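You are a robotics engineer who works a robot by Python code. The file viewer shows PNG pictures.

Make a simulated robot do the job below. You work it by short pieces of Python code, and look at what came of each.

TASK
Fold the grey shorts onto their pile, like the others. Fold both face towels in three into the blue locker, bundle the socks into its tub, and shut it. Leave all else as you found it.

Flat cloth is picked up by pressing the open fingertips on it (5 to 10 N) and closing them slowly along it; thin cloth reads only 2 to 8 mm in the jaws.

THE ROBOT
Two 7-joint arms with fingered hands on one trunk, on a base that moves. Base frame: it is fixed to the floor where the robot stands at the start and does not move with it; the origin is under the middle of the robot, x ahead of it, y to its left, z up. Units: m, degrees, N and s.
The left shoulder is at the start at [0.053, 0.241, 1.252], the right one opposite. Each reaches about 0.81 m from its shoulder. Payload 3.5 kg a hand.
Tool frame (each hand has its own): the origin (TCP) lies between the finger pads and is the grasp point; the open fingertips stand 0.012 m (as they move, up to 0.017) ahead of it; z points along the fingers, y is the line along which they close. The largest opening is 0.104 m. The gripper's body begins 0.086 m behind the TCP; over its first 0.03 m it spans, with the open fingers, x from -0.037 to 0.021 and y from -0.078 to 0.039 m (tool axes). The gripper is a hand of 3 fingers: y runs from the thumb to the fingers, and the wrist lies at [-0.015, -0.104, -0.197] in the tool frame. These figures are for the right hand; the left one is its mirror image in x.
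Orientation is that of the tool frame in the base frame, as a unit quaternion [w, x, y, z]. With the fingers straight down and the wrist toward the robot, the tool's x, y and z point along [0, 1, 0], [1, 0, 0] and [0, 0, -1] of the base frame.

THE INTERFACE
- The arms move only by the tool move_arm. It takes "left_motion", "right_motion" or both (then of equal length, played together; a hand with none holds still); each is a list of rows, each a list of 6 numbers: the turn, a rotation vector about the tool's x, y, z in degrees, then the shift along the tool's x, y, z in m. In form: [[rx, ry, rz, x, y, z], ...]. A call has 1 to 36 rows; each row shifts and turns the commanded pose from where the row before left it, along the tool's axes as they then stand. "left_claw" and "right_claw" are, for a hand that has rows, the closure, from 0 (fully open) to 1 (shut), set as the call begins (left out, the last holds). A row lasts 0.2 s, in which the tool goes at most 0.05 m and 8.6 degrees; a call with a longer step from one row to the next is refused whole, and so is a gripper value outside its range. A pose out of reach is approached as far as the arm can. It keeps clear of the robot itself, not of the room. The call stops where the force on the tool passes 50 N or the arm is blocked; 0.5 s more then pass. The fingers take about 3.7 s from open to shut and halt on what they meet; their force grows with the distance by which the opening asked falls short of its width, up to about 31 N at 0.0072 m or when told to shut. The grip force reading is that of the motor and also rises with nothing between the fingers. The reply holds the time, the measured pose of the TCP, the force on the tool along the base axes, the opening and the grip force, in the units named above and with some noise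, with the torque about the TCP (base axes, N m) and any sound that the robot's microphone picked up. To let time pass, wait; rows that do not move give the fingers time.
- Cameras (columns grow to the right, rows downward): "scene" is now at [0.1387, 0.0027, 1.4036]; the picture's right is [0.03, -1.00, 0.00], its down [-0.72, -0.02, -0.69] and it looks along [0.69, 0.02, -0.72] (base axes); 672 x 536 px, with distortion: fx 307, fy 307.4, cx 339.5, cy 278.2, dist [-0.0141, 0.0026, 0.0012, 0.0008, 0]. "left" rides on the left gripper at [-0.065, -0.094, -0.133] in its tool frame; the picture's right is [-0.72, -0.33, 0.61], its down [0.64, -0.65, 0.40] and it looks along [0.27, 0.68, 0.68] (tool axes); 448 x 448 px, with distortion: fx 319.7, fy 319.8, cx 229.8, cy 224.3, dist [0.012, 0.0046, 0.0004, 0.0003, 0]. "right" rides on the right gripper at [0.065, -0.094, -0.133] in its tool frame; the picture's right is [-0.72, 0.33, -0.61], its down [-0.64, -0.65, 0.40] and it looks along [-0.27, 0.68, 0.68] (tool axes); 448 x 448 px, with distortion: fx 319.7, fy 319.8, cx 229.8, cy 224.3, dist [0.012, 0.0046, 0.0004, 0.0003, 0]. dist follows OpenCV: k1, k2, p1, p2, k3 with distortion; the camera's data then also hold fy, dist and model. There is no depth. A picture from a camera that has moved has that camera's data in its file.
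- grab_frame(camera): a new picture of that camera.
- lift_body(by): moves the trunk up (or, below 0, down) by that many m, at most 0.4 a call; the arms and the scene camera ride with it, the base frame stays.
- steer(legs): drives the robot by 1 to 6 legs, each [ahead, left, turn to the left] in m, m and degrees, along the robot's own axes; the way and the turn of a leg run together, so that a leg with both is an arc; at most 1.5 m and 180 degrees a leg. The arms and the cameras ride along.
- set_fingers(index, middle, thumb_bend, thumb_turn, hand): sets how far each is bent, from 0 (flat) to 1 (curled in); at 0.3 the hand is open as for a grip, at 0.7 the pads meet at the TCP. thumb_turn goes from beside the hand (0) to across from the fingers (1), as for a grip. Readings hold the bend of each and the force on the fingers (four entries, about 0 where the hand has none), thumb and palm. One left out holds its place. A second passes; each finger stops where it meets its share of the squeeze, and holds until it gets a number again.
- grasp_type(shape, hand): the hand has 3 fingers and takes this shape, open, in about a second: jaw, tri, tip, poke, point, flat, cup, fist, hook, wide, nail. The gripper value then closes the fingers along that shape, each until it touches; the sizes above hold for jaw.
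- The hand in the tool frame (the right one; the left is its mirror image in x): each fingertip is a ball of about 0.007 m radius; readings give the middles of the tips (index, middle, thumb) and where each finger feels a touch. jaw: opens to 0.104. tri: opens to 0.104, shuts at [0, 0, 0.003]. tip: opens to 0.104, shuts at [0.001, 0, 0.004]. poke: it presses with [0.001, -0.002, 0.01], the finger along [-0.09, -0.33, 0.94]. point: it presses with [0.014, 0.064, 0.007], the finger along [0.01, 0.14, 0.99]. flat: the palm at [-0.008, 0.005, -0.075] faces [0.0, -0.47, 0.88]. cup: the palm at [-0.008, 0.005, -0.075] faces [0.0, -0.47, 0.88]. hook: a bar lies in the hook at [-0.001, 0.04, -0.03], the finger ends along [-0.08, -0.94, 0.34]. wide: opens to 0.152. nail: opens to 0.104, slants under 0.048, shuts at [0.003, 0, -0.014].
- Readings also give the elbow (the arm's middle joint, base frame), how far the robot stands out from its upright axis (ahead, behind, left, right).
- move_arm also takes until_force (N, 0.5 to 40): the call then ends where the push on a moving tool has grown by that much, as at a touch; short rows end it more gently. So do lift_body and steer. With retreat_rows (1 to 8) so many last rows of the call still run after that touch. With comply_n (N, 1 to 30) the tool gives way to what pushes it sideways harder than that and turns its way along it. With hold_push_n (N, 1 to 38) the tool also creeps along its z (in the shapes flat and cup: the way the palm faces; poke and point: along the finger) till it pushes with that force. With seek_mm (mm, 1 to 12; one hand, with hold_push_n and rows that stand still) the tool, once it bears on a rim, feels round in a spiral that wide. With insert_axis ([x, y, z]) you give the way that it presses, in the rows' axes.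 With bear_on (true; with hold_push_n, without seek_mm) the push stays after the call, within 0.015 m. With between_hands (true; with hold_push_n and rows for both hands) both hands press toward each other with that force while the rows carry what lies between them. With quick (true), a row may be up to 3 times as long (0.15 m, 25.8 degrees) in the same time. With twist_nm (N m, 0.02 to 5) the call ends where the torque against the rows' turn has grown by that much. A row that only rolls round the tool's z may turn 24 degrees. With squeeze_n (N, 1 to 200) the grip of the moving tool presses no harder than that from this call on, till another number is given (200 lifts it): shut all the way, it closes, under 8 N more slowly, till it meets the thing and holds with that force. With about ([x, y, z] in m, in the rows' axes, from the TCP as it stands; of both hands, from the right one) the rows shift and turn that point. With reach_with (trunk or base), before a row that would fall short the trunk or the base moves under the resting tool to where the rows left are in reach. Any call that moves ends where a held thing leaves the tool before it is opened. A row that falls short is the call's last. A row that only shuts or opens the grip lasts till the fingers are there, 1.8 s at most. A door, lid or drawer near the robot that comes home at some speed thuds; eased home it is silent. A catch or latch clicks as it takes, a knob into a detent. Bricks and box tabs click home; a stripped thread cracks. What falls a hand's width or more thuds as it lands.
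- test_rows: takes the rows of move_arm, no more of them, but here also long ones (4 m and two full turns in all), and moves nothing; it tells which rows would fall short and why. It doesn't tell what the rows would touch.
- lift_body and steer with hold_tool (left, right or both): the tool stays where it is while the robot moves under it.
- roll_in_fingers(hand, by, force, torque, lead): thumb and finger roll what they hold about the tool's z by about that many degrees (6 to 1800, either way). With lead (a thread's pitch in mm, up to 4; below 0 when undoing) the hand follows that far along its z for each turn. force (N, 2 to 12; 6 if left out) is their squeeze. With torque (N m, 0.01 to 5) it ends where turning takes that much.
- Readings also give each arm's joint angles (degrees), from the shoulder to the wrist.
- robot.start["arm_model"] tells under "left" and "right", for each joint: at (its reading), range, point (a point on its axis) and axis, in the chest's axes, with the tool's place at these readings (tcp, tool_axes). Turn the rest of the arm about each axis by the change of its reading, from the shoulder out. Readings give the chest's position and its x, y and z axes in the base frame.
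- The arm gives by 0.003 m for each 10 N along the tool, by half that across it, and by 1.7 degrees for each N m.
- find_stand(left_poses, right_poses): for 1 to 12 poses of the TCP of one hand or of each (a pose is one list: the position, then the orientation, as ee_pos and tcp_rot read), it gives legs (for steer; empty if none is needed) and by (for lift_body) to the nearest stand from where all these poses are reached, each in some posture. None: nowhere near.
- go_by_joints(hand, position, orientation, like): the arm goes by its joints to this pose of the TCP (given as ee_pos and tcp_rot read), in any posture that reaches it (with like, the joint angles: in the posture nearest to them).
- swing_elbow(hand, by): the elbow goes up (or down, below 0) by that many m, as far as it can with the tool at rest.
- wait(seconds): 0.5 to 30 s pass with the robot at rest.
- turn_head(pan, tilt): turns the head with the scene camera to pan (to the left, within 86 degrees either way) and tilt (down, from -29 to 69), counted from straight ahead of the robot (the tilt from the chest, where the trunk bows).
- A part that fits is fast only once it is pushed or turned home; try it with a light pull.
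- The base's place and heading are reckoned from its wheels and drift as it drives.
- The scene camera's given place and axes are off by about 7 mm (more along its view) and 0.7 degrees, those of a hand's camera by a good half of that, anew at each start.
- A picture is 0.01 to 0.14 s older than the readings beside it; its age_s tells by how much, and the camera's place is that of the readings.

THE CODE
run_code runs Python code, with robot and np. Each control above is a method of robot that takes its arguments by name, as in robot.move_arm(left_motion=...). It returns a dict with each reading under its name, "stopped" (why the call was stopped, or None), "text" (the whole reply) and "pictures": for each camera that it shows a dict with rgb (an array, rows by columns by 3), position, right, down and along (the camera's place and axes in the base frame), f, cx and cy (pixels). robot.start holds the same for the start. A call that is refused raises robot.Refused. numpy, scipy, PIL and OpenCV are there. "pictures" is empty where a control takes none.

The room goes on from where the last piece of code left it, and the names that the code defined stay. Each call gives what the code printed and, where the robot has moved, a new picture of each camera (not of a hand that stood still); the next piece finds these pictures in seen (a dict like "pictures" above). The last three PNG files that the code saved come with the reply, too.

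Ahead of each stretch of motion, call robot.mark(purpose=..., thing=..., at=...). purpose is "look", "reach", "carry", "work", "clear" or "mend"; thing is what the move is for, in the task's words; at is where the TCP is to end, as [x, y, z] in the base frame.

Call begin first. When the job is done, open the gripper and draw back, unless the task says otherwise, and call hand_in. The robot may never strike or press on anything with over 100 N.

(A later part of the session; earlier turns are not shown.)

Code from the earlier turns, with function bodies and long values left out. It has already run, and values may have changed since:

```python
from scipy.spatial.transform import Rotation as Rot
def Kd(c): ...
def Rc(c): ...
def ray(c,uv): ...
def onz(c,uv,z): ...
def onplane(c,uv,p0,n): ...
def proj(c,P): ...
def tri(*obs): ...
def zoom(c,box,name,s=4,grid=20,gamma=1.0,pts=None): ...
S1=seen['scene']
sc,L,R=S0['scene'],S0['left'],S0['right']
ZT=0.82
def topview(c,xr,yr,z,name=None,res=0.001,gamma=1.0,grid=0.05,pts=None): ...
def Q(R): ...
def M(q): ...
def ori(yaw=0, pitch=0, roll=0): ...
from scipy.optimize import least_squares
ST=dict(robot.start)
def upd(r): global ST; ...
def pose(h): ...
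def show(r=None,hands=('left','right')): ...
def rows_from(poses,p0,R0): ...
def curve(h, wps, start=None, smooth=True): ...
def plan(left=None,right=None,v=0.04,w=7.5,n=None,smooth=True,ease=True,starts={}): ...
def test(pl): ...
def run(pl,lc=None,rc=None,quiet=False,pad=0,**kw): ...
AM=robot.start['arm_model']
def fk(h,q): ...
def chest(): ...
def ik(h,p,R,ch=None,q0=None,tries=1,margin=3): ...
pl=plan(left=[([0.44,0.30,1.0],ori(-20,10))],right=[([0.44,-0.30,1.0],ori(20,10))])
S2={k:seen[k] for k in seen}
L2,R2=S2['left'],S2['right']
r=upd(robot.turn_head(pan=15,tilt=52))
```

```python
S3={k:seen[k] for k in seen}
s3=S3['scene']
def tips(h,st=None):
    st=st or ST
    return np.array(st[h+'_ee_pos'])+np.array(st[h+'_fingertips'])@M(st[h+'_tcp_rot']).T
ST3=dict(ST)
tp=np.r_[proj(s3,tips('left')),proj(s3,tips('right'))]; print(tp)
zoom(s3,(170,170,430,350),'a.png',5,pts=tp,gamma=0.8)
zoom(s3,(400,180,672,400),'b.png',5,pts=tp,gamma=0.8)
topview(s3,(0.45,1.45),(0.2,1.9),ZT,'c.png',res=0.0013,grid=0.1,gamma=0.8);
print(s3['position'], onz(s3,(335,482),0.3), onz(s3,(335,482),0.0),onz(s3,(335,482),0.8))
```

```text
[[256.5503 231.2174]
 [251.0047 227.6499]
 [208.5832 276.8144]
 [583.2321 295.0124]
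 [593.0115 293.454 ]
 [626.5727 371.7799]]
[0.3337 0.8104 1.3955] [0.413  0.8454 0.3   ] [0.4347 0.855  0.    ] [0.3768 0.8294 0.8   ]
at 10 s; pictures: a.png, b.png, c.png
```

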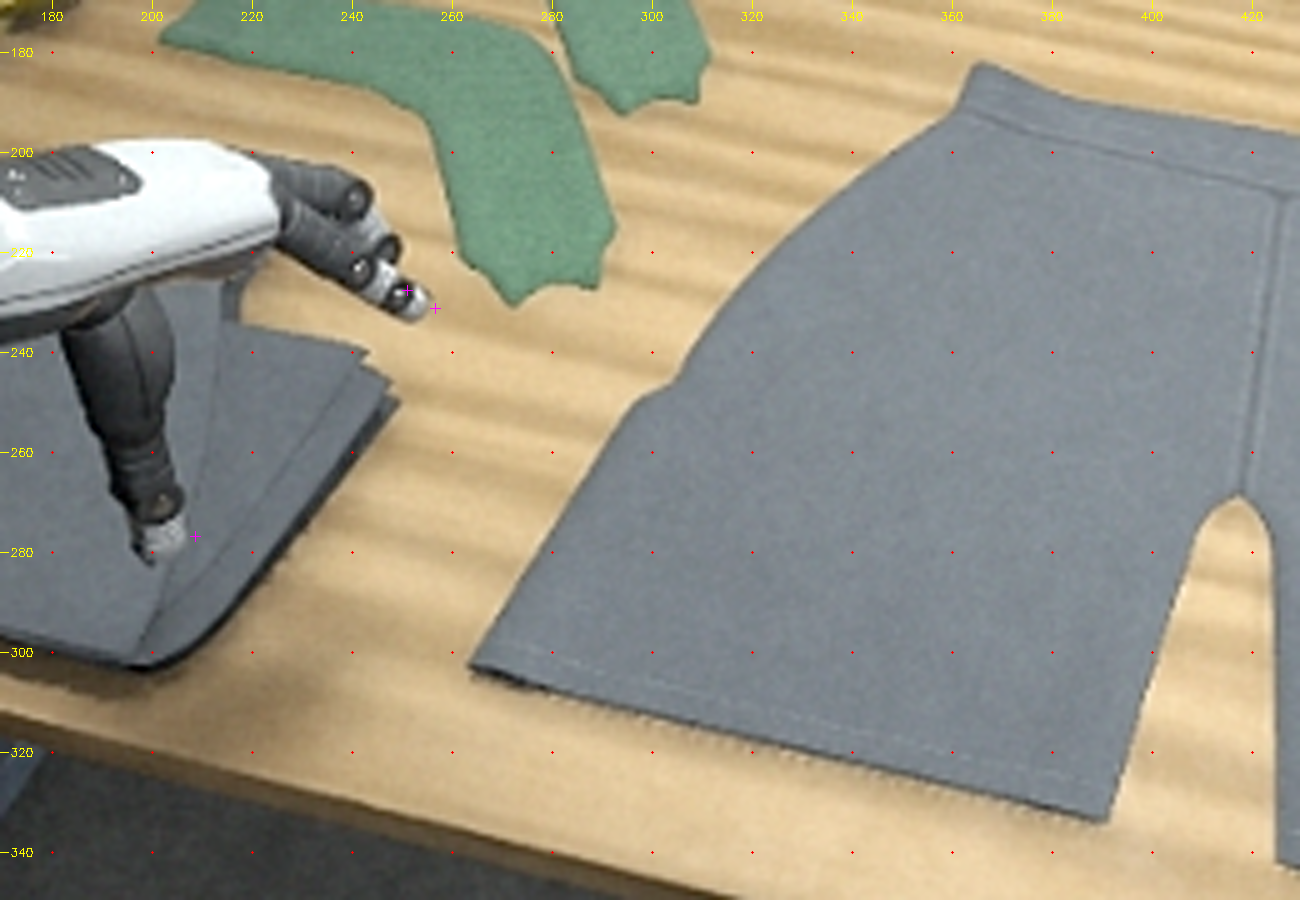

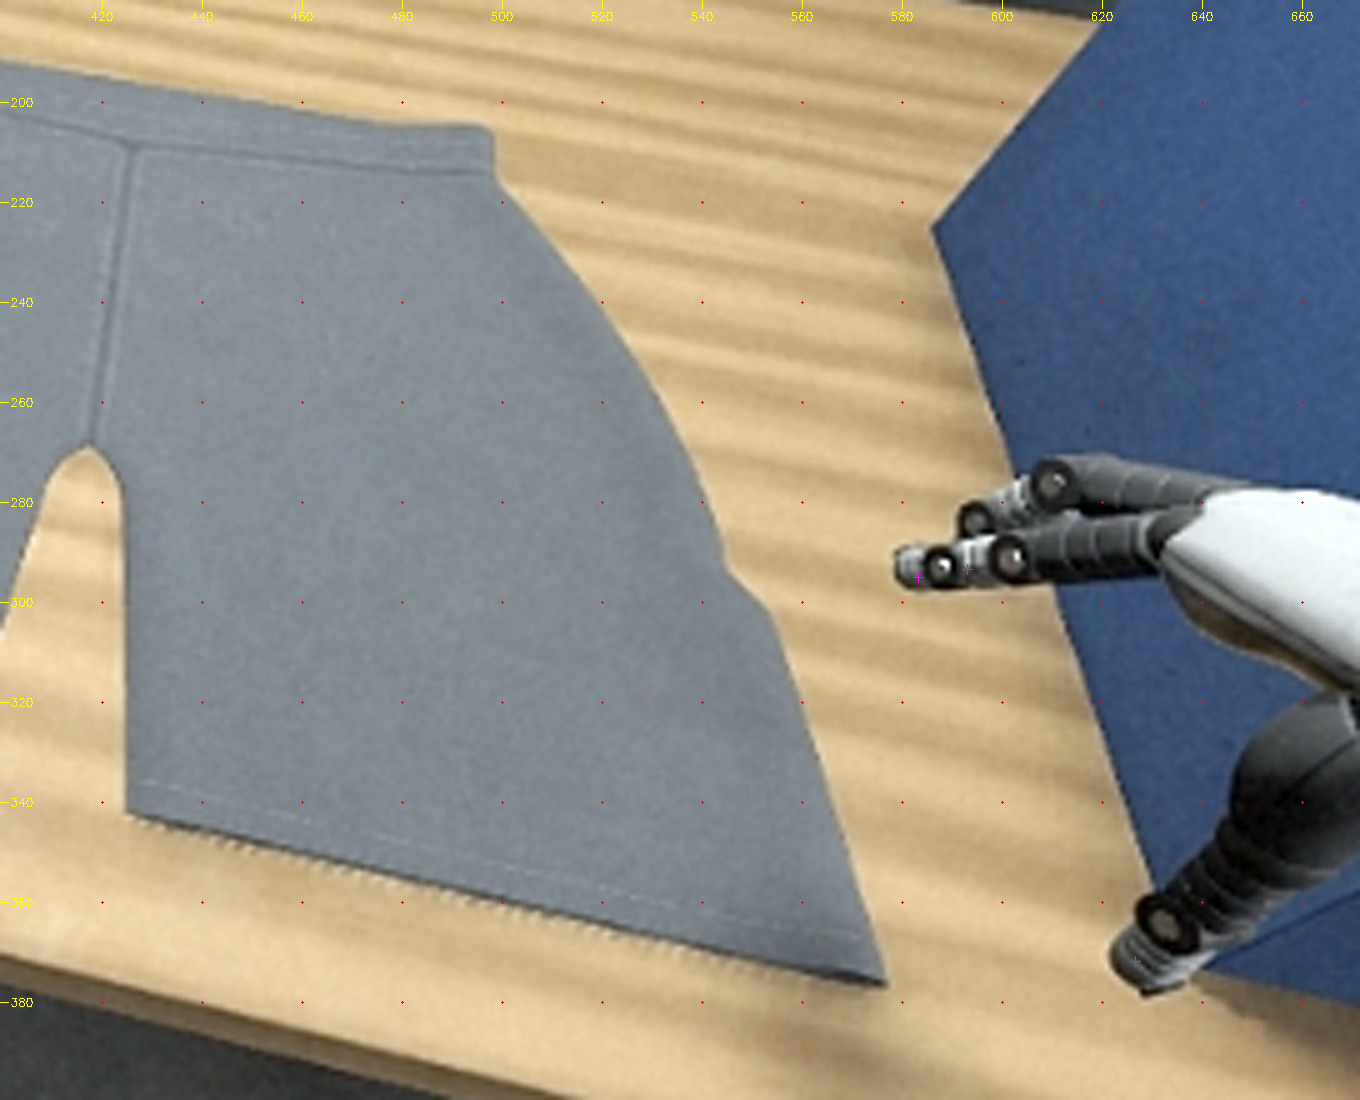

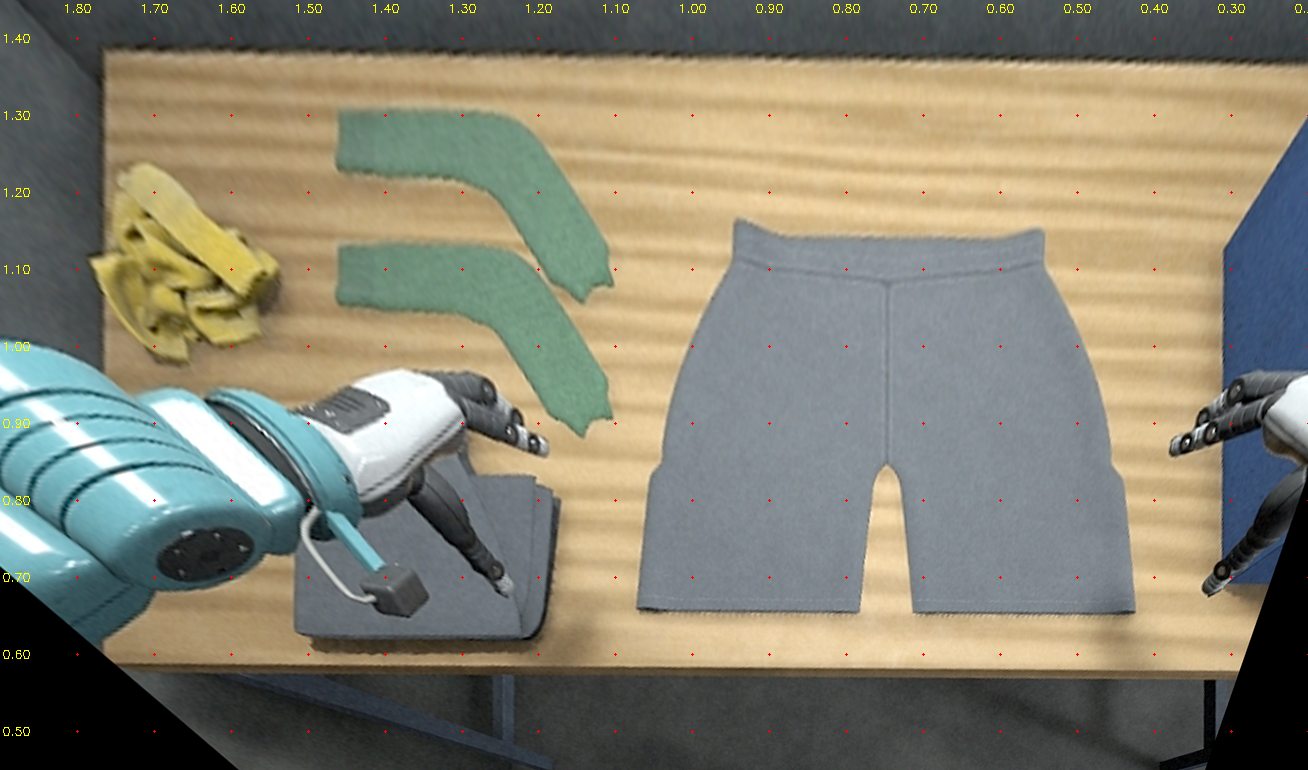

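```python
def tipsproj(c,h,st): return proj(c,tips(h,st))
zoom(S3['left'],(130,0,448,448),'a.png',3,gamma=0.7,pts=tipsproj(S3['left'],'left',ST3))
zoom(S3['right'],(0,0,320,448),'b.png',3,gamma=0.7,pts=tipsproj(S3['right'],'right',ST3))
tp=np.r_[proj(sc,tips('left',robot.start)),proj(sc,tips('right',robot.start))]; print(tp)
zoom(sc,(400,80,560,340),'c.png',4,gamma=0.7,pts=tp)
```

```text
[[166.6879 165.3505]
 [156.6305 165.5193]
 [120.9443 210.7809]
 [463.7526 186.7639]
 [474.0299 186.578 ]
 [490.3747 231.5163]]
at 10 s; pictures: a.png, b.png, c.png
```

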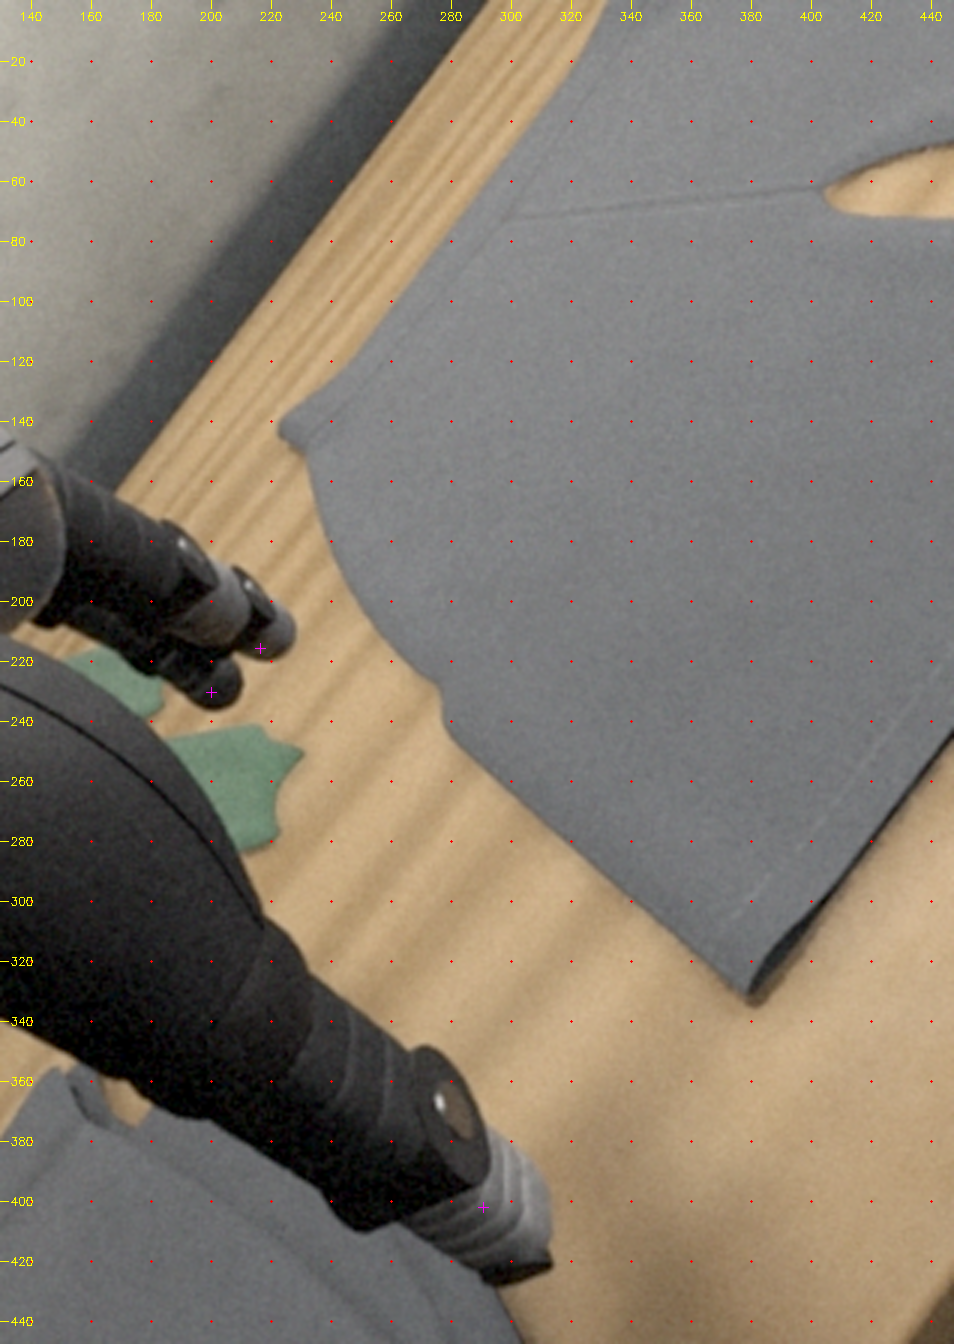

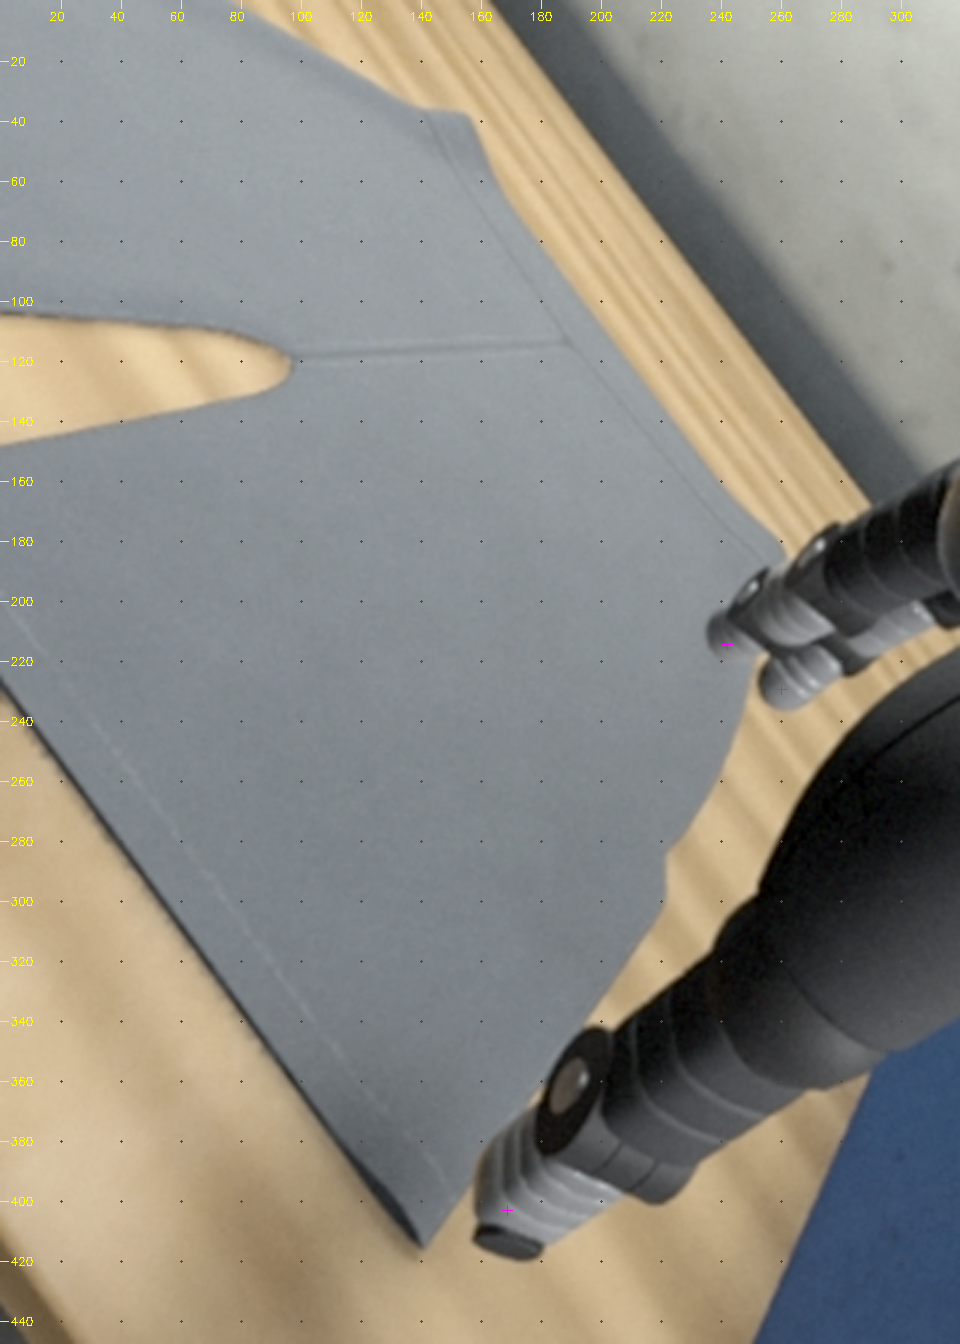

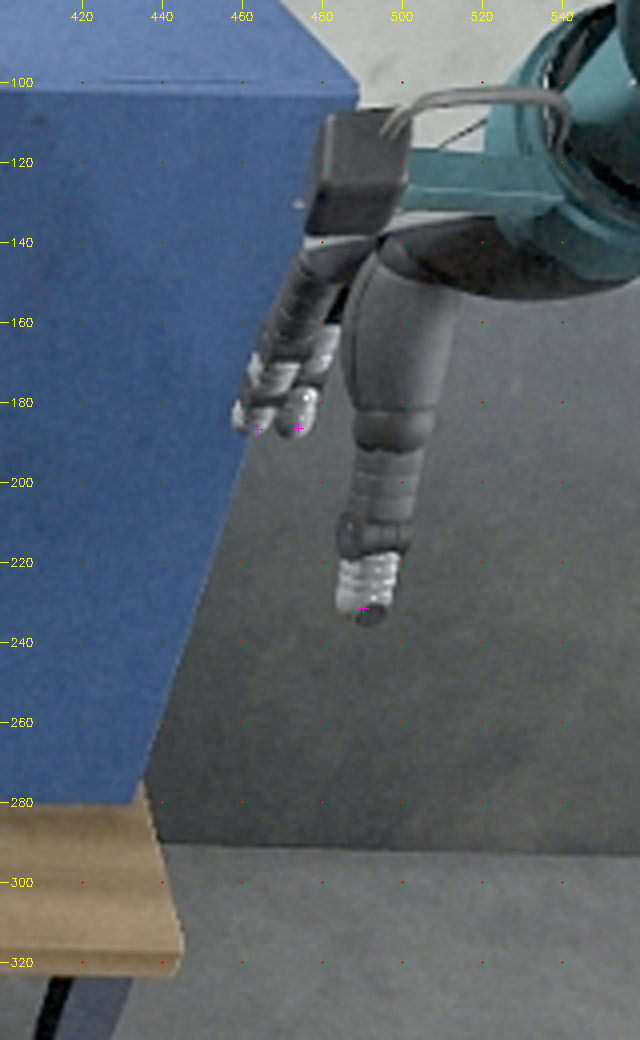

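```python
CAL={'scene':np.zeros(6),'left':np.zeros(6),'right':np.zeros(6)}
def fix(c,name,cal=None,base=None):
    e=(cal or CAL)[name]; R=Rc(c); p=np.array(c['position'])+R@e[3:]; R=R@Rot.from_rotvec(e[:3]).as_matrix()
    if base is not None:
        B=Rot.from_euler('z',base[2]).as_matrix(); o=np.array([0.2,0.79,0]); p=B@(p-o)+o+[base[0],base[1],0]; R=B@R
    d=dict(c); d.update(position=p,right=R[:,0],down=R[:,1],along=R[:,2]); return d
views={'sc':(sc,'scene',1),'L':(L,'left',1),'R':(R,'right',1),'S1':(S1,'scene',1),'L2':(L2,'left',1),'R2':(R2,'right',1),'s3':(s3,'scene',0),'L3':(S3['left'],'left',0),'R3':(S3['right'],'right',0)}
pts={
'crotch':{'sc':(90.5,236.5),'S1':(367.5,256),'s3':(417.3,268.3),'L3':(404,64),'R3':(97,119.5)},
'waistT':{'sc':(129.5,195),'S1':(408,237),'s3':(426.2,209.3),'L3':(296,73.5),'R3':(189.5,114)},
'hemRo':{'sc':(167,286),'S1':(399.5,322.7),'L':(263,329),'s3':(577,377),'R3':(140.5,416)},
'hemRi':{'sc':(61.5,283),'S1':(336.5,278.7),'L':(161,403),'s3':(425,342)},
'hemLi':{'sc':(36,282.5),'S1':(323,269.5),'s3':(391,334)},
'hemLo':{'S1':(281.5,239.5),'s3':(263.3,303),'L3':(379,332)},
'notchR':{'sc':(185,239),'S1':(432.5,291.5),'L':(220,260),'s3':(545,293),'R3':(221.5,284)},
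'notchL':{'s3':(304.5,246),'L3':(276,228)},
'waistL':{'sc':(85.5,182.3),'S1':(385,216.3),'s3':(365.5,181.7),'L3':(222.5,141.5),'R3':(156,38)},
'socktoe':{'s3':(289.3,227.5),'L3':(231,251)},
'doorbl':{'sc':(216.5,275),'L':(302,274),'L2':(223,264),'S1':(443.7,339.3)},
'doorbr':{'sc':(433.3,280.5),'R':(149,279),'R2':(197,213)},
'tcorner':{'sc':(445.5,317),'R':(112,346),'R2':(141,253)},
'doortl':{'sc':(146,100),'L':(93,137),'S1':(487.3,181.5)},
'labeltl':{'sc':(277,186),'L':(337,94)},
'labeltr':{'sc':(364,187),'R':(109,60)},
}
flat=['crotch','waistT','hemRo','hemRi','hemLi','hemLo','notchR','notchL','socktoe']
tl0,tr0,tl3,tr3=tips('left',robot.start),tips('right',robot.start),tips('left',ST3),tips('right',ST3)
known=[('sc',tl0[0],(158,164)),('sc',tl0[1],(146.5,164)),('sc',tl0[2],(108.5,210)),('sc',tr0[0],(462.5,183.5)),('sc',tr0[1],(473.5,184)),('sc',tr0[2],(491,229)),
('s3',tl3[0],(251.5,230)),('s3',tl3[2],(201.5,277)),('s3',tr3[0],(582.5,292.7)),('s3',tr3[2],(627.5,371)),
('L3',tl3[0],(219,210.5)),('L3',tl3[1],(201,226.5)),('R3',tr3[0],(243.5,210)),('R3',tr3[1],(261,227))]
names=list(pts)
x0=np.r_[np.zeros(18),np.zeros(3),0.83,np.concatenate([tri(*[(views[v][0],uv) for v,uv in pts[n].items()])[0] for n in names])]
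def res(x,verbose=False):
    cal={'scene':x[:6],'left':x[6:12],'right':x[12:18]}; b=x[18:21]
    C={k:fix(c,n,cal,b if f else None) for k,(c,n,f) in views.items()}
    C0={k:fix(c,n,cal) for k,(c,n,f) in views.items()}
    r=[x[:3]/np.radians(0.7),x[3:6]/0.009,x[6:9]/np.radians(.4),x[9:12]/0.004,x[12:15]/np.radians(.4),x[15:18]/0.004,b/[0.01,0.01,0.01]]
    for i,n in enumerate(names):
        P=x[22+3*i:25+3*i]
        e=[(proj(C[v],P)-uv)/1.0 for v,uv in pts[n].items()]; r+=e
        if verbose: print(n,P,np.round(e,1).tolist())
        if n in flat: r.append([(P[2]-x[21])/0.002])
    for v,P,uv in known:
        e=(proj(C0[v],P)-uv)/(1.5 if v[0]=='s' else 3); r.append(e)
        if verbose: print(v,e)
    return np.concatenate(r)
s=least_squares(res,x0,loss='soft_l1',x_scale=0.01); res(s.x,True); x=s.x
print(np.degrees(x[:3]),x[3:6],np.degrees(x[6:9]),x[9:12],np.degrees(x[12:15]),x[15:18],x[18:22])
CAL={'scene':x[:6],'left':x[6:12],'right':x[12:18]}
```

```text
crotch [0.846  0.7426 0.8189] [[0.2, 0.6], [0.9, -0.1], [-0.1, 0.4], [-0.3, -0.6], [-0.2, -0.4]]
waistT [1.0785 0.7401 0.8202] [[-0.1, 0.1], [0.5, 0.2], [-0.5, -1.3], [1.1, 0.2], [0.1, -0.1]]
hemRo [0.6524 0.425  0.8216] [[0.6, 0.1], [-0.0, 0.4], [-0.2, -0.3], [-0.1, -0.2], [-0.4, 0.1]]
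hemRi [0.6568 0.7076 0.819 ] [[-0.1, 0.7], [-0.7, -0.0], [-0.5, -0.1], [0.7, -0.4]]
hemLi [0.6577 0.7779 0.8194] [[-0.6, 0.4], [0.2, 0.2], [0.4, -0.5]]
hemLo [0.6616 1.0626 0.8203] [[-0.1, 0.5], [0.2, 0.1], [-0.1, 0.0]]
notchR [0.8457 0.4533 0.8196] [[-0.0, -0.9], [-0.0, -0.0], [-0.2, 0.3], [-0.3, -0.0], [0.1, 0.4]]
notchL [0.8526 1.0284 0.8205] [[0.7, -0.9], [0.3, 0.6]]
waistL [1.1381 0.9276 0.8348] [[-0.0, 0.1], [0.3, -0.3], [0.3, 0.2], [-0.0, 0.2], [0.0, -0.2]]
socktoe [0.9065 1.0923 0.8197] [[-0.4, -0.3], [0.2, -0.1]]
doorbl [0.6886 0.3073 0.8263] [[0.5, 0.2], [0.6, -0.1], [-1.1, 0.2], [-0.2, 0.1]]
doorbr [ 0.6837 -0.2504  0.8263] [[-0.0, -0.2], [1.8, 0.1], [-1.8, -0.2]]
tcorner [ 0.5763 -0.2603  0.8049] [[-1.5, 2.8], [-0.3, 0.3], [2.4, -0.1]]
doortl [0.6871 0.3048 1.2402] [[0.0, -1.1], [0.3, 0.8], [0.8, -0.3]]
labeltl [0.6827 0.1121 1.0867] [[-0.2, 0.4], [-0.1, -0.2]]
labeltr [ 0.6783 -0.0573  1.0919] [[-0.3, -0.9], [-0.1, 0.3]]
sc [-0.2977 -0.5689]
sc [ 0.4861 -0.4279]
sc [ 0.4634 -0.113 ]
sc [-0.5726  0.5171]
sc [-0.9533  0.0374]
sc [-1.3268  0.46  ]
s3 [-0.2566  0.2757]
s3 [0.3955 0.1173]
s3 [0.34   0.7402]
s3 [-0.0816  0.4473]
L3 [-0.3679 -0.4917]
L3 [ 0.1042 -0.803 ]
R3 [-0.079   0.1268]
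R3 [ 0.0264 -0.606 ]
[-0.1813  0.3641  0.2851] [ 0.003  -0.0011  0.0093] [-0.4725  0.0921  0.0955] [-0.0015  0.0024  0.0041] [-0.0462  0.0657 -0.1062] [-0.0013  0.0026 -0.0032] [-0.0032 -0.0225  0.      0.8198]
at 10 s; pictures: none, as the robot has not moved
```

```python
ZT=0.818
def cam(name,src=None): return fix((src or seen)[name],name)
def chest_at(bx,by,hd,z=1.2537,off=0.033,bow=5.3):
    Rz=Rot.from_euler('z',hd,degrees=True).as_matrix()
    return np.array([bx,by,z])+Rz@[off,0,0], Rz@Rot.from_euler('y',bow,degrees=True).as_matrix()
def slack(h,p,R,ch):
    sh=ch[0]+ch[1]@np.array(AM[h]['point'][1]); w=np.array(p)+R@np.array([0.015 if h=='left' else -0.015,-0.104,-0.197])
    return np.linalg.norm(w-sh)
for h in('left','right'):
    pt=np.array(AM[h]['point']); print(np.linalg.norm(pt[3]-pt[1]),np.linalg.norm(pt[5]-pt[3]))
    q=np.array(AM[h]['at']);q[3]=2;P=fk(h,q)[2];print(np.linalg.norm(P[5]-P[1]))
for hd in (0,15,30):
  for by in (0.7,0.8,0.9,1.0,1.1):
    ch=chest_at(0.38,by,hd)
    print(hd,by,np.round([slack('right',[1.08,0.92,.83],ori(30),ch),slack('right',[1.08,0.57,.83],ori(0),ch),slack('left',[0.69,1.04,.83],ori(-45),ch),slack('left',[0.69,0.45,.83],ori(-60),ch)],3))
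c3=cam('scene',S3)
topview(c3,(0.55,1.2),(0.25,1.6),0.82,'a.png',res=0.001,grid=0.05,gamma=0.8);
```

```text
0.30294431831608926 0.2798395433100905
0.5808497043474429
0.3029747514232828 0.27994081517349345
0.5809869331610787
0 0.7 [0.725 0.596 0.349 0.503]
0 0.8 [0.676 0.588 0.309 0.584]
0 0.9 [0.638 0.597 0.298 0.671]
0 1.0 [0.615 0.622 0.319 0.76 ]
0 1.1 [0.608 0.662 0.368 0.853]
15 0.7 [0.667 0.538 0.386 0.537]
15 0.8 [0.616 0.533 0.351 0.615]
15 0.9 [0.579 0.547 0.343 0.699]
15 1.0 [0.557 0.579 0.363 0.786]
15 1.1 [0.553 0.625 0.408 0.876]
30 0.7 [0.606 0.487 0.436 0.565]
30 0.8 [0.557 0.489 0.402 0.638]
30 0.9 [0.522 0.512 0.392 0.717]
30 1.0 [0.506 0.552 0.408 0.801]
30 1.1 [0.508 0.606 0.445 0.889]
at 10 s; pictures: a.png
```

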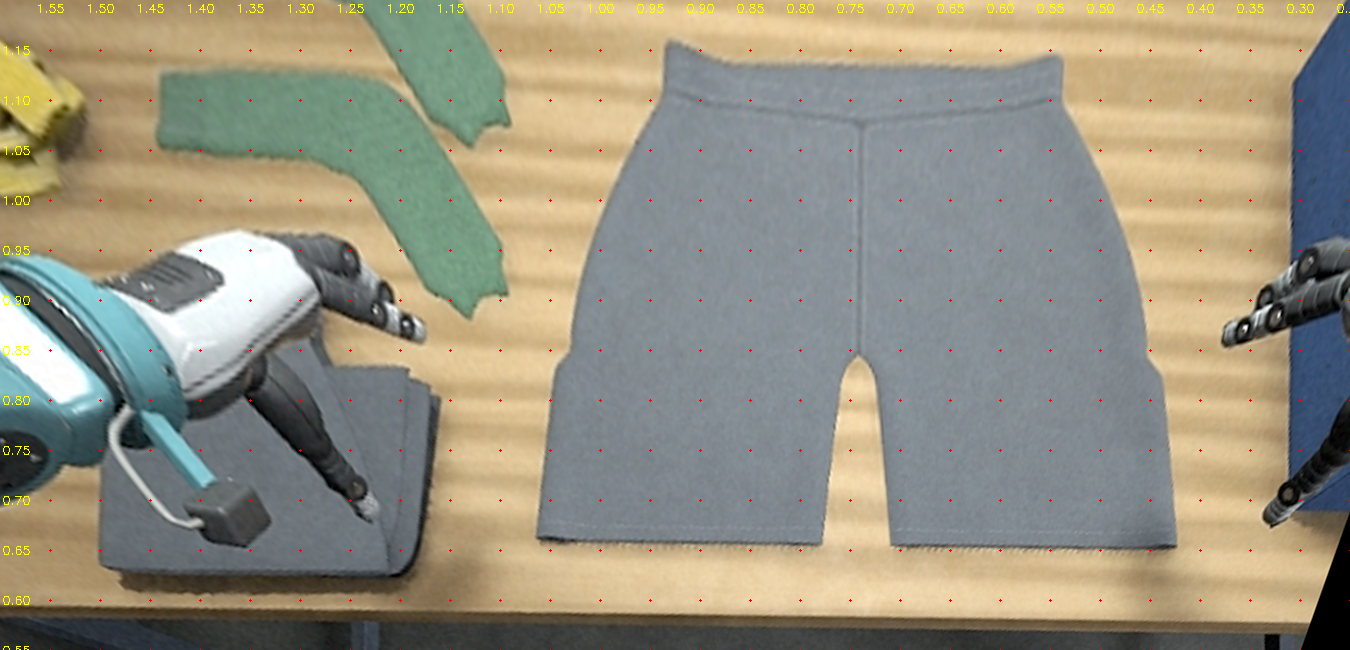

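```python
robot.mark(purpose='reach', thing='grey shorts', at=[0.66,1.09,0.90])
r=upd(robot.lift_body(by=-0.1)); show(r); print(r['chest axes'],r['stands out'],r['trunk travel left (down, up)'],r['head pan, tilt'])
```

```text
t 11.9 stopped: None | base [0.1997, 0.7879, -0.6] chest [0.2649, 0.79, 1.1546] 
  left [0.6444, 1.0879, 0.9006] [0.07, 0.819, 0.568, 0.05] F [-0.3, 0.3, 0.1] gap 0.1036 grip 0.1 ff [0.1, 0.1, 0.1, 0.0, 0.0, 0.1] q [32.9, 88.9, -40.1, 135.4, 45.4, -39.7, 44.5] elb [0.318, 1.331, 1.138]
  right [0.6409, 0.4876, 0.9006] [0.052, 0.575, 0.813, 0.071] F [0.4, -0.5, 0.3] gap 0.1036 grip 0.1 ff [0.0, 0.0, 0.0, 0.0, 0.0, 0.0] q [27.2, 88.8, -34.4, 135.5, 44.8, -39.8, 45.0] elb [0.311, 0.248, 1.137]
[[0.9851, -0.0062, -0.172], [0.0063, 1.0, 0.0], [0.172, -0.0011, 0.9851]] [0.51, 0.24, 0.61, 0.61] [-0.248, 0.506] [15.0, 51.9]
at 12 s; pictures: scene, right, left
```

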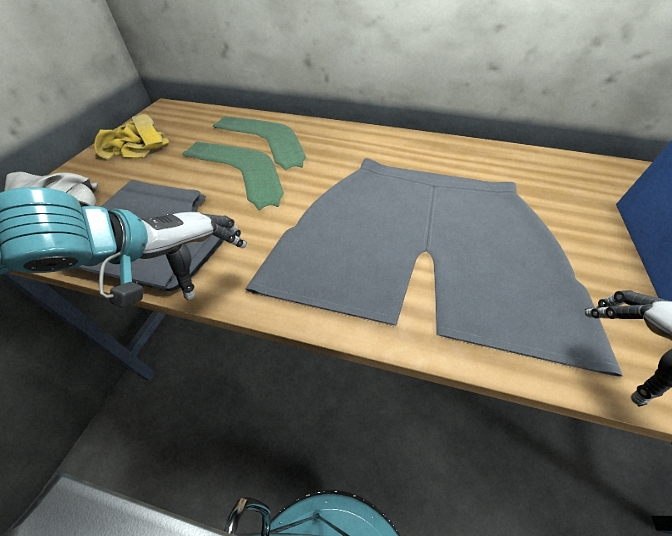

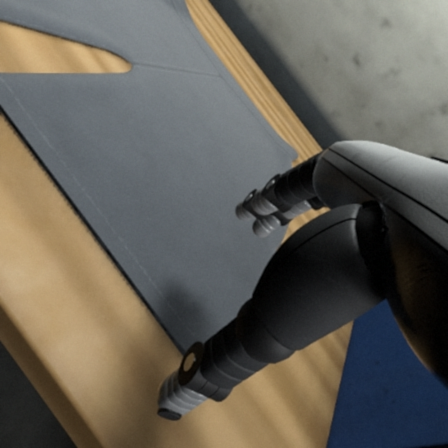

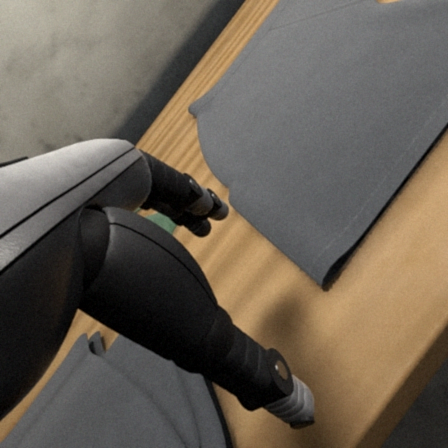

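```python
S4={k:seen[k] for k in seen}; c4=cam('scene')
print(c4['position'],[onz(c4,(u,534),0.8) for u in (290,335,390)])
zoom(c4,(0,95,320,310),'a.png',4,gamma=0.8)
zoom(S4['left'],(0,300,260,448),'b.png',4,gamma=0.7)
c2=fix(S2['scene'],'scene',base=x[18:21])
print('pile far-left top',tri((c2,(277,196)),(c4,(131,180))))
print('pile waist right',tri((c2,(296,206)),(c4,(199,190)),(cam('left'),(83,335))))
print('pile near-left',tri((c2,(229.5,208)),(c3,(91.5,273))))
print('pile near-right',tri((c2,(258,226.5)),(c3,(196,300))))
print('pile hem',tri((c2,(296,216.5)),(c3,(243,240))))
for hd in (0,10,20):
  for by in (0.7,0.75,0.8,0.85,0.9,1.0):
    ch=chest_at(0.385,by,hd,1.1546,0.065,9.9)
    print(hd,by,np.round([slack('right',[1.09,0.92,.83],ori(30),ch),slack('right',[1.09,0.57,.83],ori(0),ch),slack('left',[0.69,1.04,.83],ori(-45),ch),slack('left',[0.69,0.45,.83],ori(-60),ch)],3))
```

```text
[0.3776 0.809  1.2878] [array([0.3463, 0.8629, 0.8   ]), array([0.36  , 0.8094, 0.8   ]), array([0.3765, 0.744 , 0.8   ])]
pile far-left top (array([0.8911, 1.4773, 0.8367]), [[0.1, -0.1], [-0.1, 0.3]])
pile waist right (array([0.8816, 1.2783, 0.8457]), [[0.4, -0.5], [-0.4, 1.2], [0.1, -0.1]])
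pile near-left (array([0.6252, 1.4708, 0.8427]), [[0.5, -0.2], [-0.8, 0.8]])
pile near-right (array([0.6256, 1.1968, 0.8413]), [[-0.9, 0.4], [1.2, -1.6]])
pile hem (array([0.8112, 1.1763, 0.8427]), [[0.0, -0.0], [-0.0, 0.0]])
0 0.7 [0.679 0.54  0.272 0.45 ]
0 0.75 [0.651 0.533 0.241 0.494]
0 0.8 [0.626 0.531 0.217 0.54 ]
0 0.85 [0.604 0.534 0.203 0.586]
0 0.9 [0.585 0.541 0.201 0.632]
0 1.0 [0.56  0.569 0.232 0.727]
10 0.7 [0.636 0.498 0.292 0.478]
10 0.75 [0.608 0.493 0.266 0.521]
10 0.8 [0.583 0.492 0.247 0.565]
10 0.85 [0.561 0.497 0.237 0.61 ]
10 0.9 [0.542 0.507 0.237 0.656]
10 1.0 [0.518 0.54  0.268 0.749]
20 0.7 [0.593 0.459 0.322 0.504]
20 0.75 [0.565 0.456 0.299 0.545]
20 0.8 [0.54  0.459 0.283 0.587]
20 0.85 [0.518 0.467 0.275 0.631]
20 0.9 [0.501 0.48  0.276 0.676]
20 1.0 [0.48  0.519 0.304 0.767]
at 12 s; pictures: a.png, b.png
```

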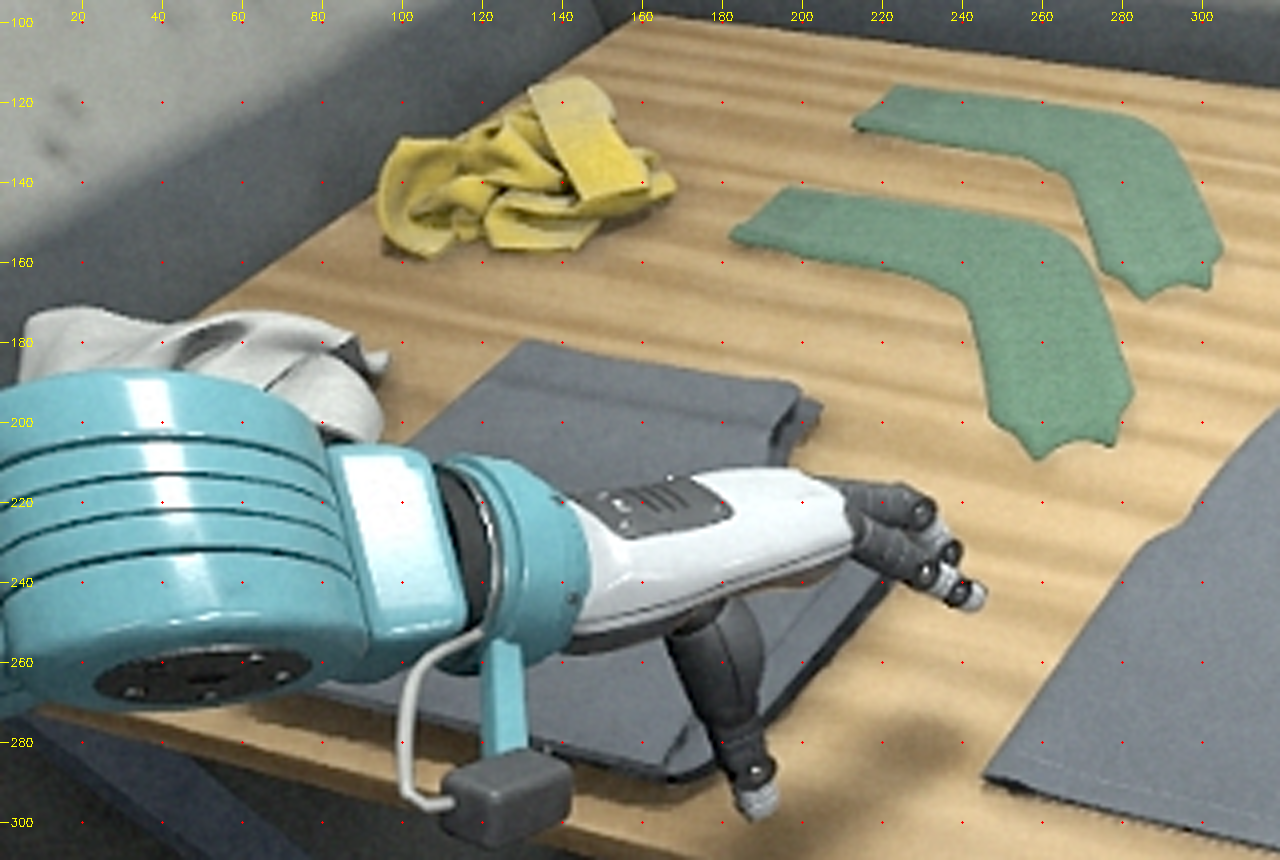

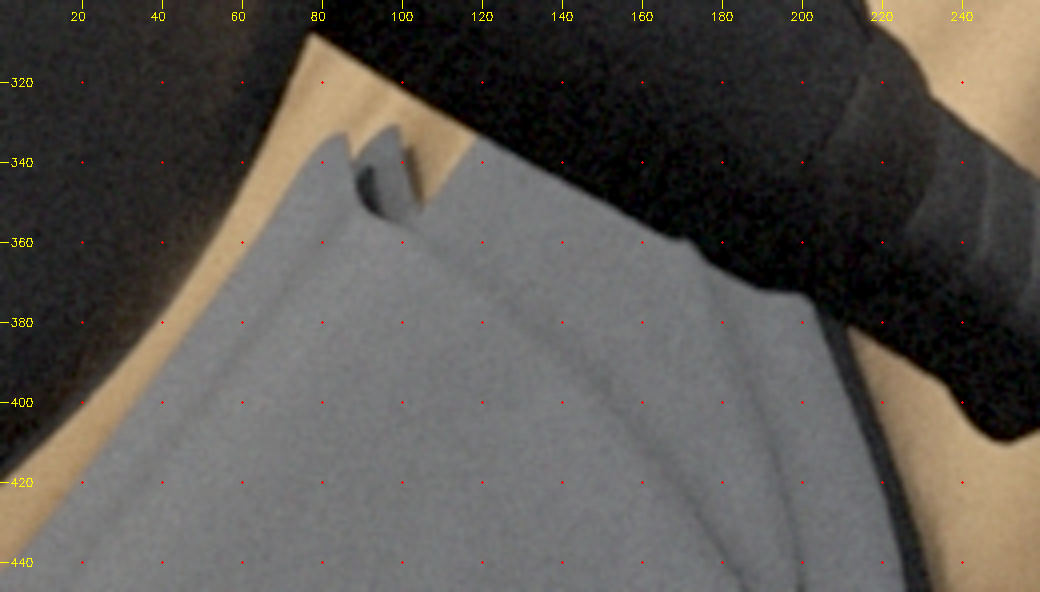

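```python
robot.mark(purpose='look', thing='gap between the body and the table', at=list(ST['left_ee_pos']))
r=upd(robot.turn_head(pan=0,tilt=69)); c=r['pictures']['scene']; print(c['position'],c['along'],r['head pan, tilt'])
```

```text
Traceback (most recent call last):
  File "code16", line 3, in <module>
    r=upd(robot.turn_head(pan=0,tilt=69)); c=r['pictures']['scene']; print(c['position'],c['along'],r['head pan, tilt'])
                                             ~~~~~~~~~~~~~^^^^^^^^^
KeyError: 'scene'
at 13 s; pictures: scene
```

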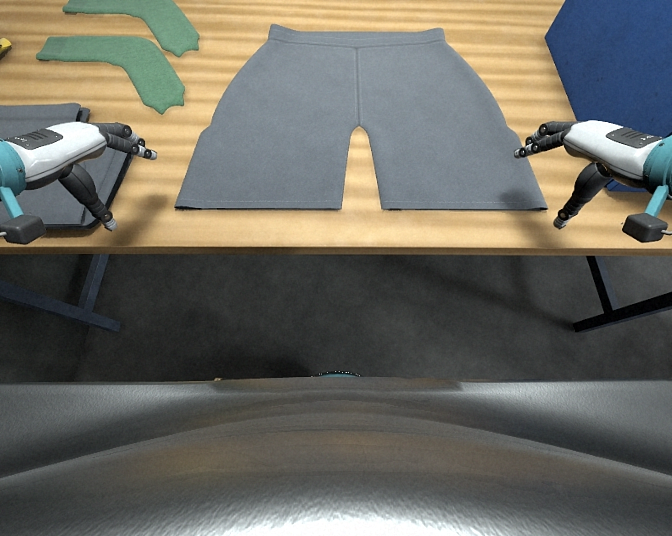

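```python
S5=dict(seen); c5=cam('scene'); print(c5['position'],c5['along'],c4['along'],c3['along'])
print(onz(c5,(338,378),0.8),onz(c5,(338,372),0.2),onz(c5,(338,378),1.2))
print([onz(c4,(u,v),0.25) for u,v in((270,525),(290,501),(330,490),(375,505),(398,534))])
print(onz(c5,[(100,246),(340,247),(600,249)],ZT))
zoom(c4,(200,460,440,536),'a.png',5,gamma=0.7)
zoom(c3,(160,440,440,536),'b.png',5,gamma=0.7)
def chk(h,p,R,ch,q0=None):
    e,q,P=ik(h,p,R,ch,q0=q0,tries=3); return '%s e%.1f d%.3f q%s elb%s'%(h[0],e,slack(h,p,R,ch),np.round(q).astype(int),np.round(P[3],2))
for bx,by,hd in ((0.37,1.10,-20),(0.37,1.15,-25),(0.37,1.05,-15),(0.37,1.0,-10)):
    ch=chest_at(bx,by,hd,1.1546,0.065,9.9); print(bx,by,hd)
    print('  ',chk('left',[1.095,0.915,.83],ori(-20),ch)); print('  ',chk('right',[0.70,1.035,.83],ori(20),ch))
    print('  ',chk('left',[1.095,0.78,1.0],ori(-20),ch)); print('  ',chk('right',[0.70,0.80,1.10],ori(20),ch))
for bx,by,hd in ((0.37,0.65,-20),(0.37,0.6,-10),(0.37,0.7,-25)):
    ch=chest_at(bx,by,hd,1.1546,0.065,9.9); print(bx,by,hd)
    print('  ',chk('left',[1.095,0.57,.84],ori(-20,0,25),ch)); print('  ',chk('right',[0.70,0.45,.84],ori(0,0,25),ch))
    print('  ',chk('left',[1.095,0.78,1.0],ori(-20),ch)); print('  ',chk('right',[0.70,0.80,1.10],ori(20),ch))
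print(ori(0,0,25))
```

```text
[0.3566 0.7866 1.2655] [ 0.3609 -0.0083 -0.9326] [ 0.5963  0.1493 -0.7888] [ 0.5961  0.1494 -0.7889]
[0.3824 0.7865 0.8   ] [0.4347 0.7863 0.2   ] [0.3603 0.7866 1.2   ]
[array([0.3153, 0.9814, 0.25  ]), array([0.3775, 0.9475, 0.25  ]), array([0.4289, 0.8475, 0.25  ]), array([0.4263, 0.7195, 0.25  ]), array([0.3805, 0.6504, 0.25  ])]
[[0.5911 1.1748 0.818 ]
 [0.5842 0.7811 0.818 ]
 [0.577  0.3542 0.818 ]]
0.37 1.1 -20
   l e4.7 d0.589 q[ 83 -11 -47  11  26 -47  26] elb[0.77 1.13 1.09]
   r e0.0 d0.305 q[ 45  13 -74 129  14 -95  46] elb[0.52 0.74 0.91]
   l e58.6 d0.665 q[101 -19 -75  11  53 -51  38] elb[0.75 1.08 1.16]
   r e0.0 d0.296 q[ 88  52 -41 130  88 -95  34] elb[0.48 0.56 1.13]
0.37 1.15 -25
   l e10.6 d0.597 q[ 82 -16  22  11 -39 -46  22] elb[0.78 1.15 1.09]
   r e0.0 d0.304 q[ 48  18 -72 129  21 -89  41] elb[0.49 0.75 0.92]
   l e68.9 d0.679 q[ 98 -18 -53  11  29 -52  39] elb[0.75 1.11 1.16]
   r e0.0 d0.334 q[ 87  51 -41 122  88 -93  21] elb[0.44 0.61 1.12]
0.37 1.05 -15
   l e0.8 d0.584 q[ 85 -11 -67  11  48 -45  23] elb[0.77 1.11 1.09]
   r e0.0 d0.314 q[  38    6  -72  126    5 -100   44] elb[0.53 0.75 0.89]
   l e49.8 d0.653 q[103 -20 -90  13  70 -51  35] elb[0.74 1.06 1.16]
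   r e0.0 d0.266 q[ 91  50 -42 137  88 -98  47] elb[0.53 0.53 1.14]
0.37 1.0 -10
   l e0.0 d0.582 q[ 82  -9 -55  18  38 -48  19] elb[0.76 1.1  1.08]
   r e0.0 d0.331 q[  32   -1  -70  122   -5 -103   42] elb[0.54 0.76 0.88]
   l e43.0 d0.643 q[103 -20 -90  15  72 -51  32] elb[0.74 1.05 1.17]
   r e3.2 d0.244 q[121  56 -72 141  94 -83  60] elb[0.55 0.49 1.23]
0.37 0.65 -20
   l e0.0 d0.552 q[ 77   7 -67  49  19 -73  35] elb[0.8  0.76 1.04]
   r e0.0 d0.271 q[ 34  47 -51 136  36 -64  58] elb[0.4  0.17 0.96]
   l e0.0 d0.473 q[ 77  50 -43  83  57 -81  21] elb[0.8  0.98 1.09]
   r e15.1 d0.453 q[153 -20 -90  95 100 -57  83] elb[0.57 0.46 1.37]
0.37 0.6 -10
   l e0.0 d0.569 q[ 79  -4 -67  36  19 -65  28] elb[0.77 0.73 1.06]
   r e15.5 d0.231 q[ 70  58 -97 141  20 -55  98] elb[0.53 0.09 1.06]
   l e0.0 d0.509 q[ 84  38 -49  70  58 -77  11] elb[0.77 0.95 1.1 ]
   r e21.6 d0.470 q[148 -20 -90  92  96 -64  89] elb[0.61 0.44 1.35]
0.37 0.7 -25
   l e0.0 d0.560 q[ 78   6 -67  44  18 -74  38] elb[0.81 0.77 1.05]
   r e0.0 d0.302 q[ 39  49 -51 129  47 -59  48] elb[0.36 0.2  0.97]
   l e0.0 d0.459 q[ 75  52 -43  87  55 -83  27] elb[0.82 1.01 1.09]
   r e0.0 d0.427 q[135 -20 -80  97  86 -75  81] elb[0.6  0.47 1.31]
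[[ 0.      1.      0.    ]
 [ 0.9063  0.      0.4226]
 [ 0.4226  0.     -0.9063]]
at 13 s; pictures: a.png, b.png
```

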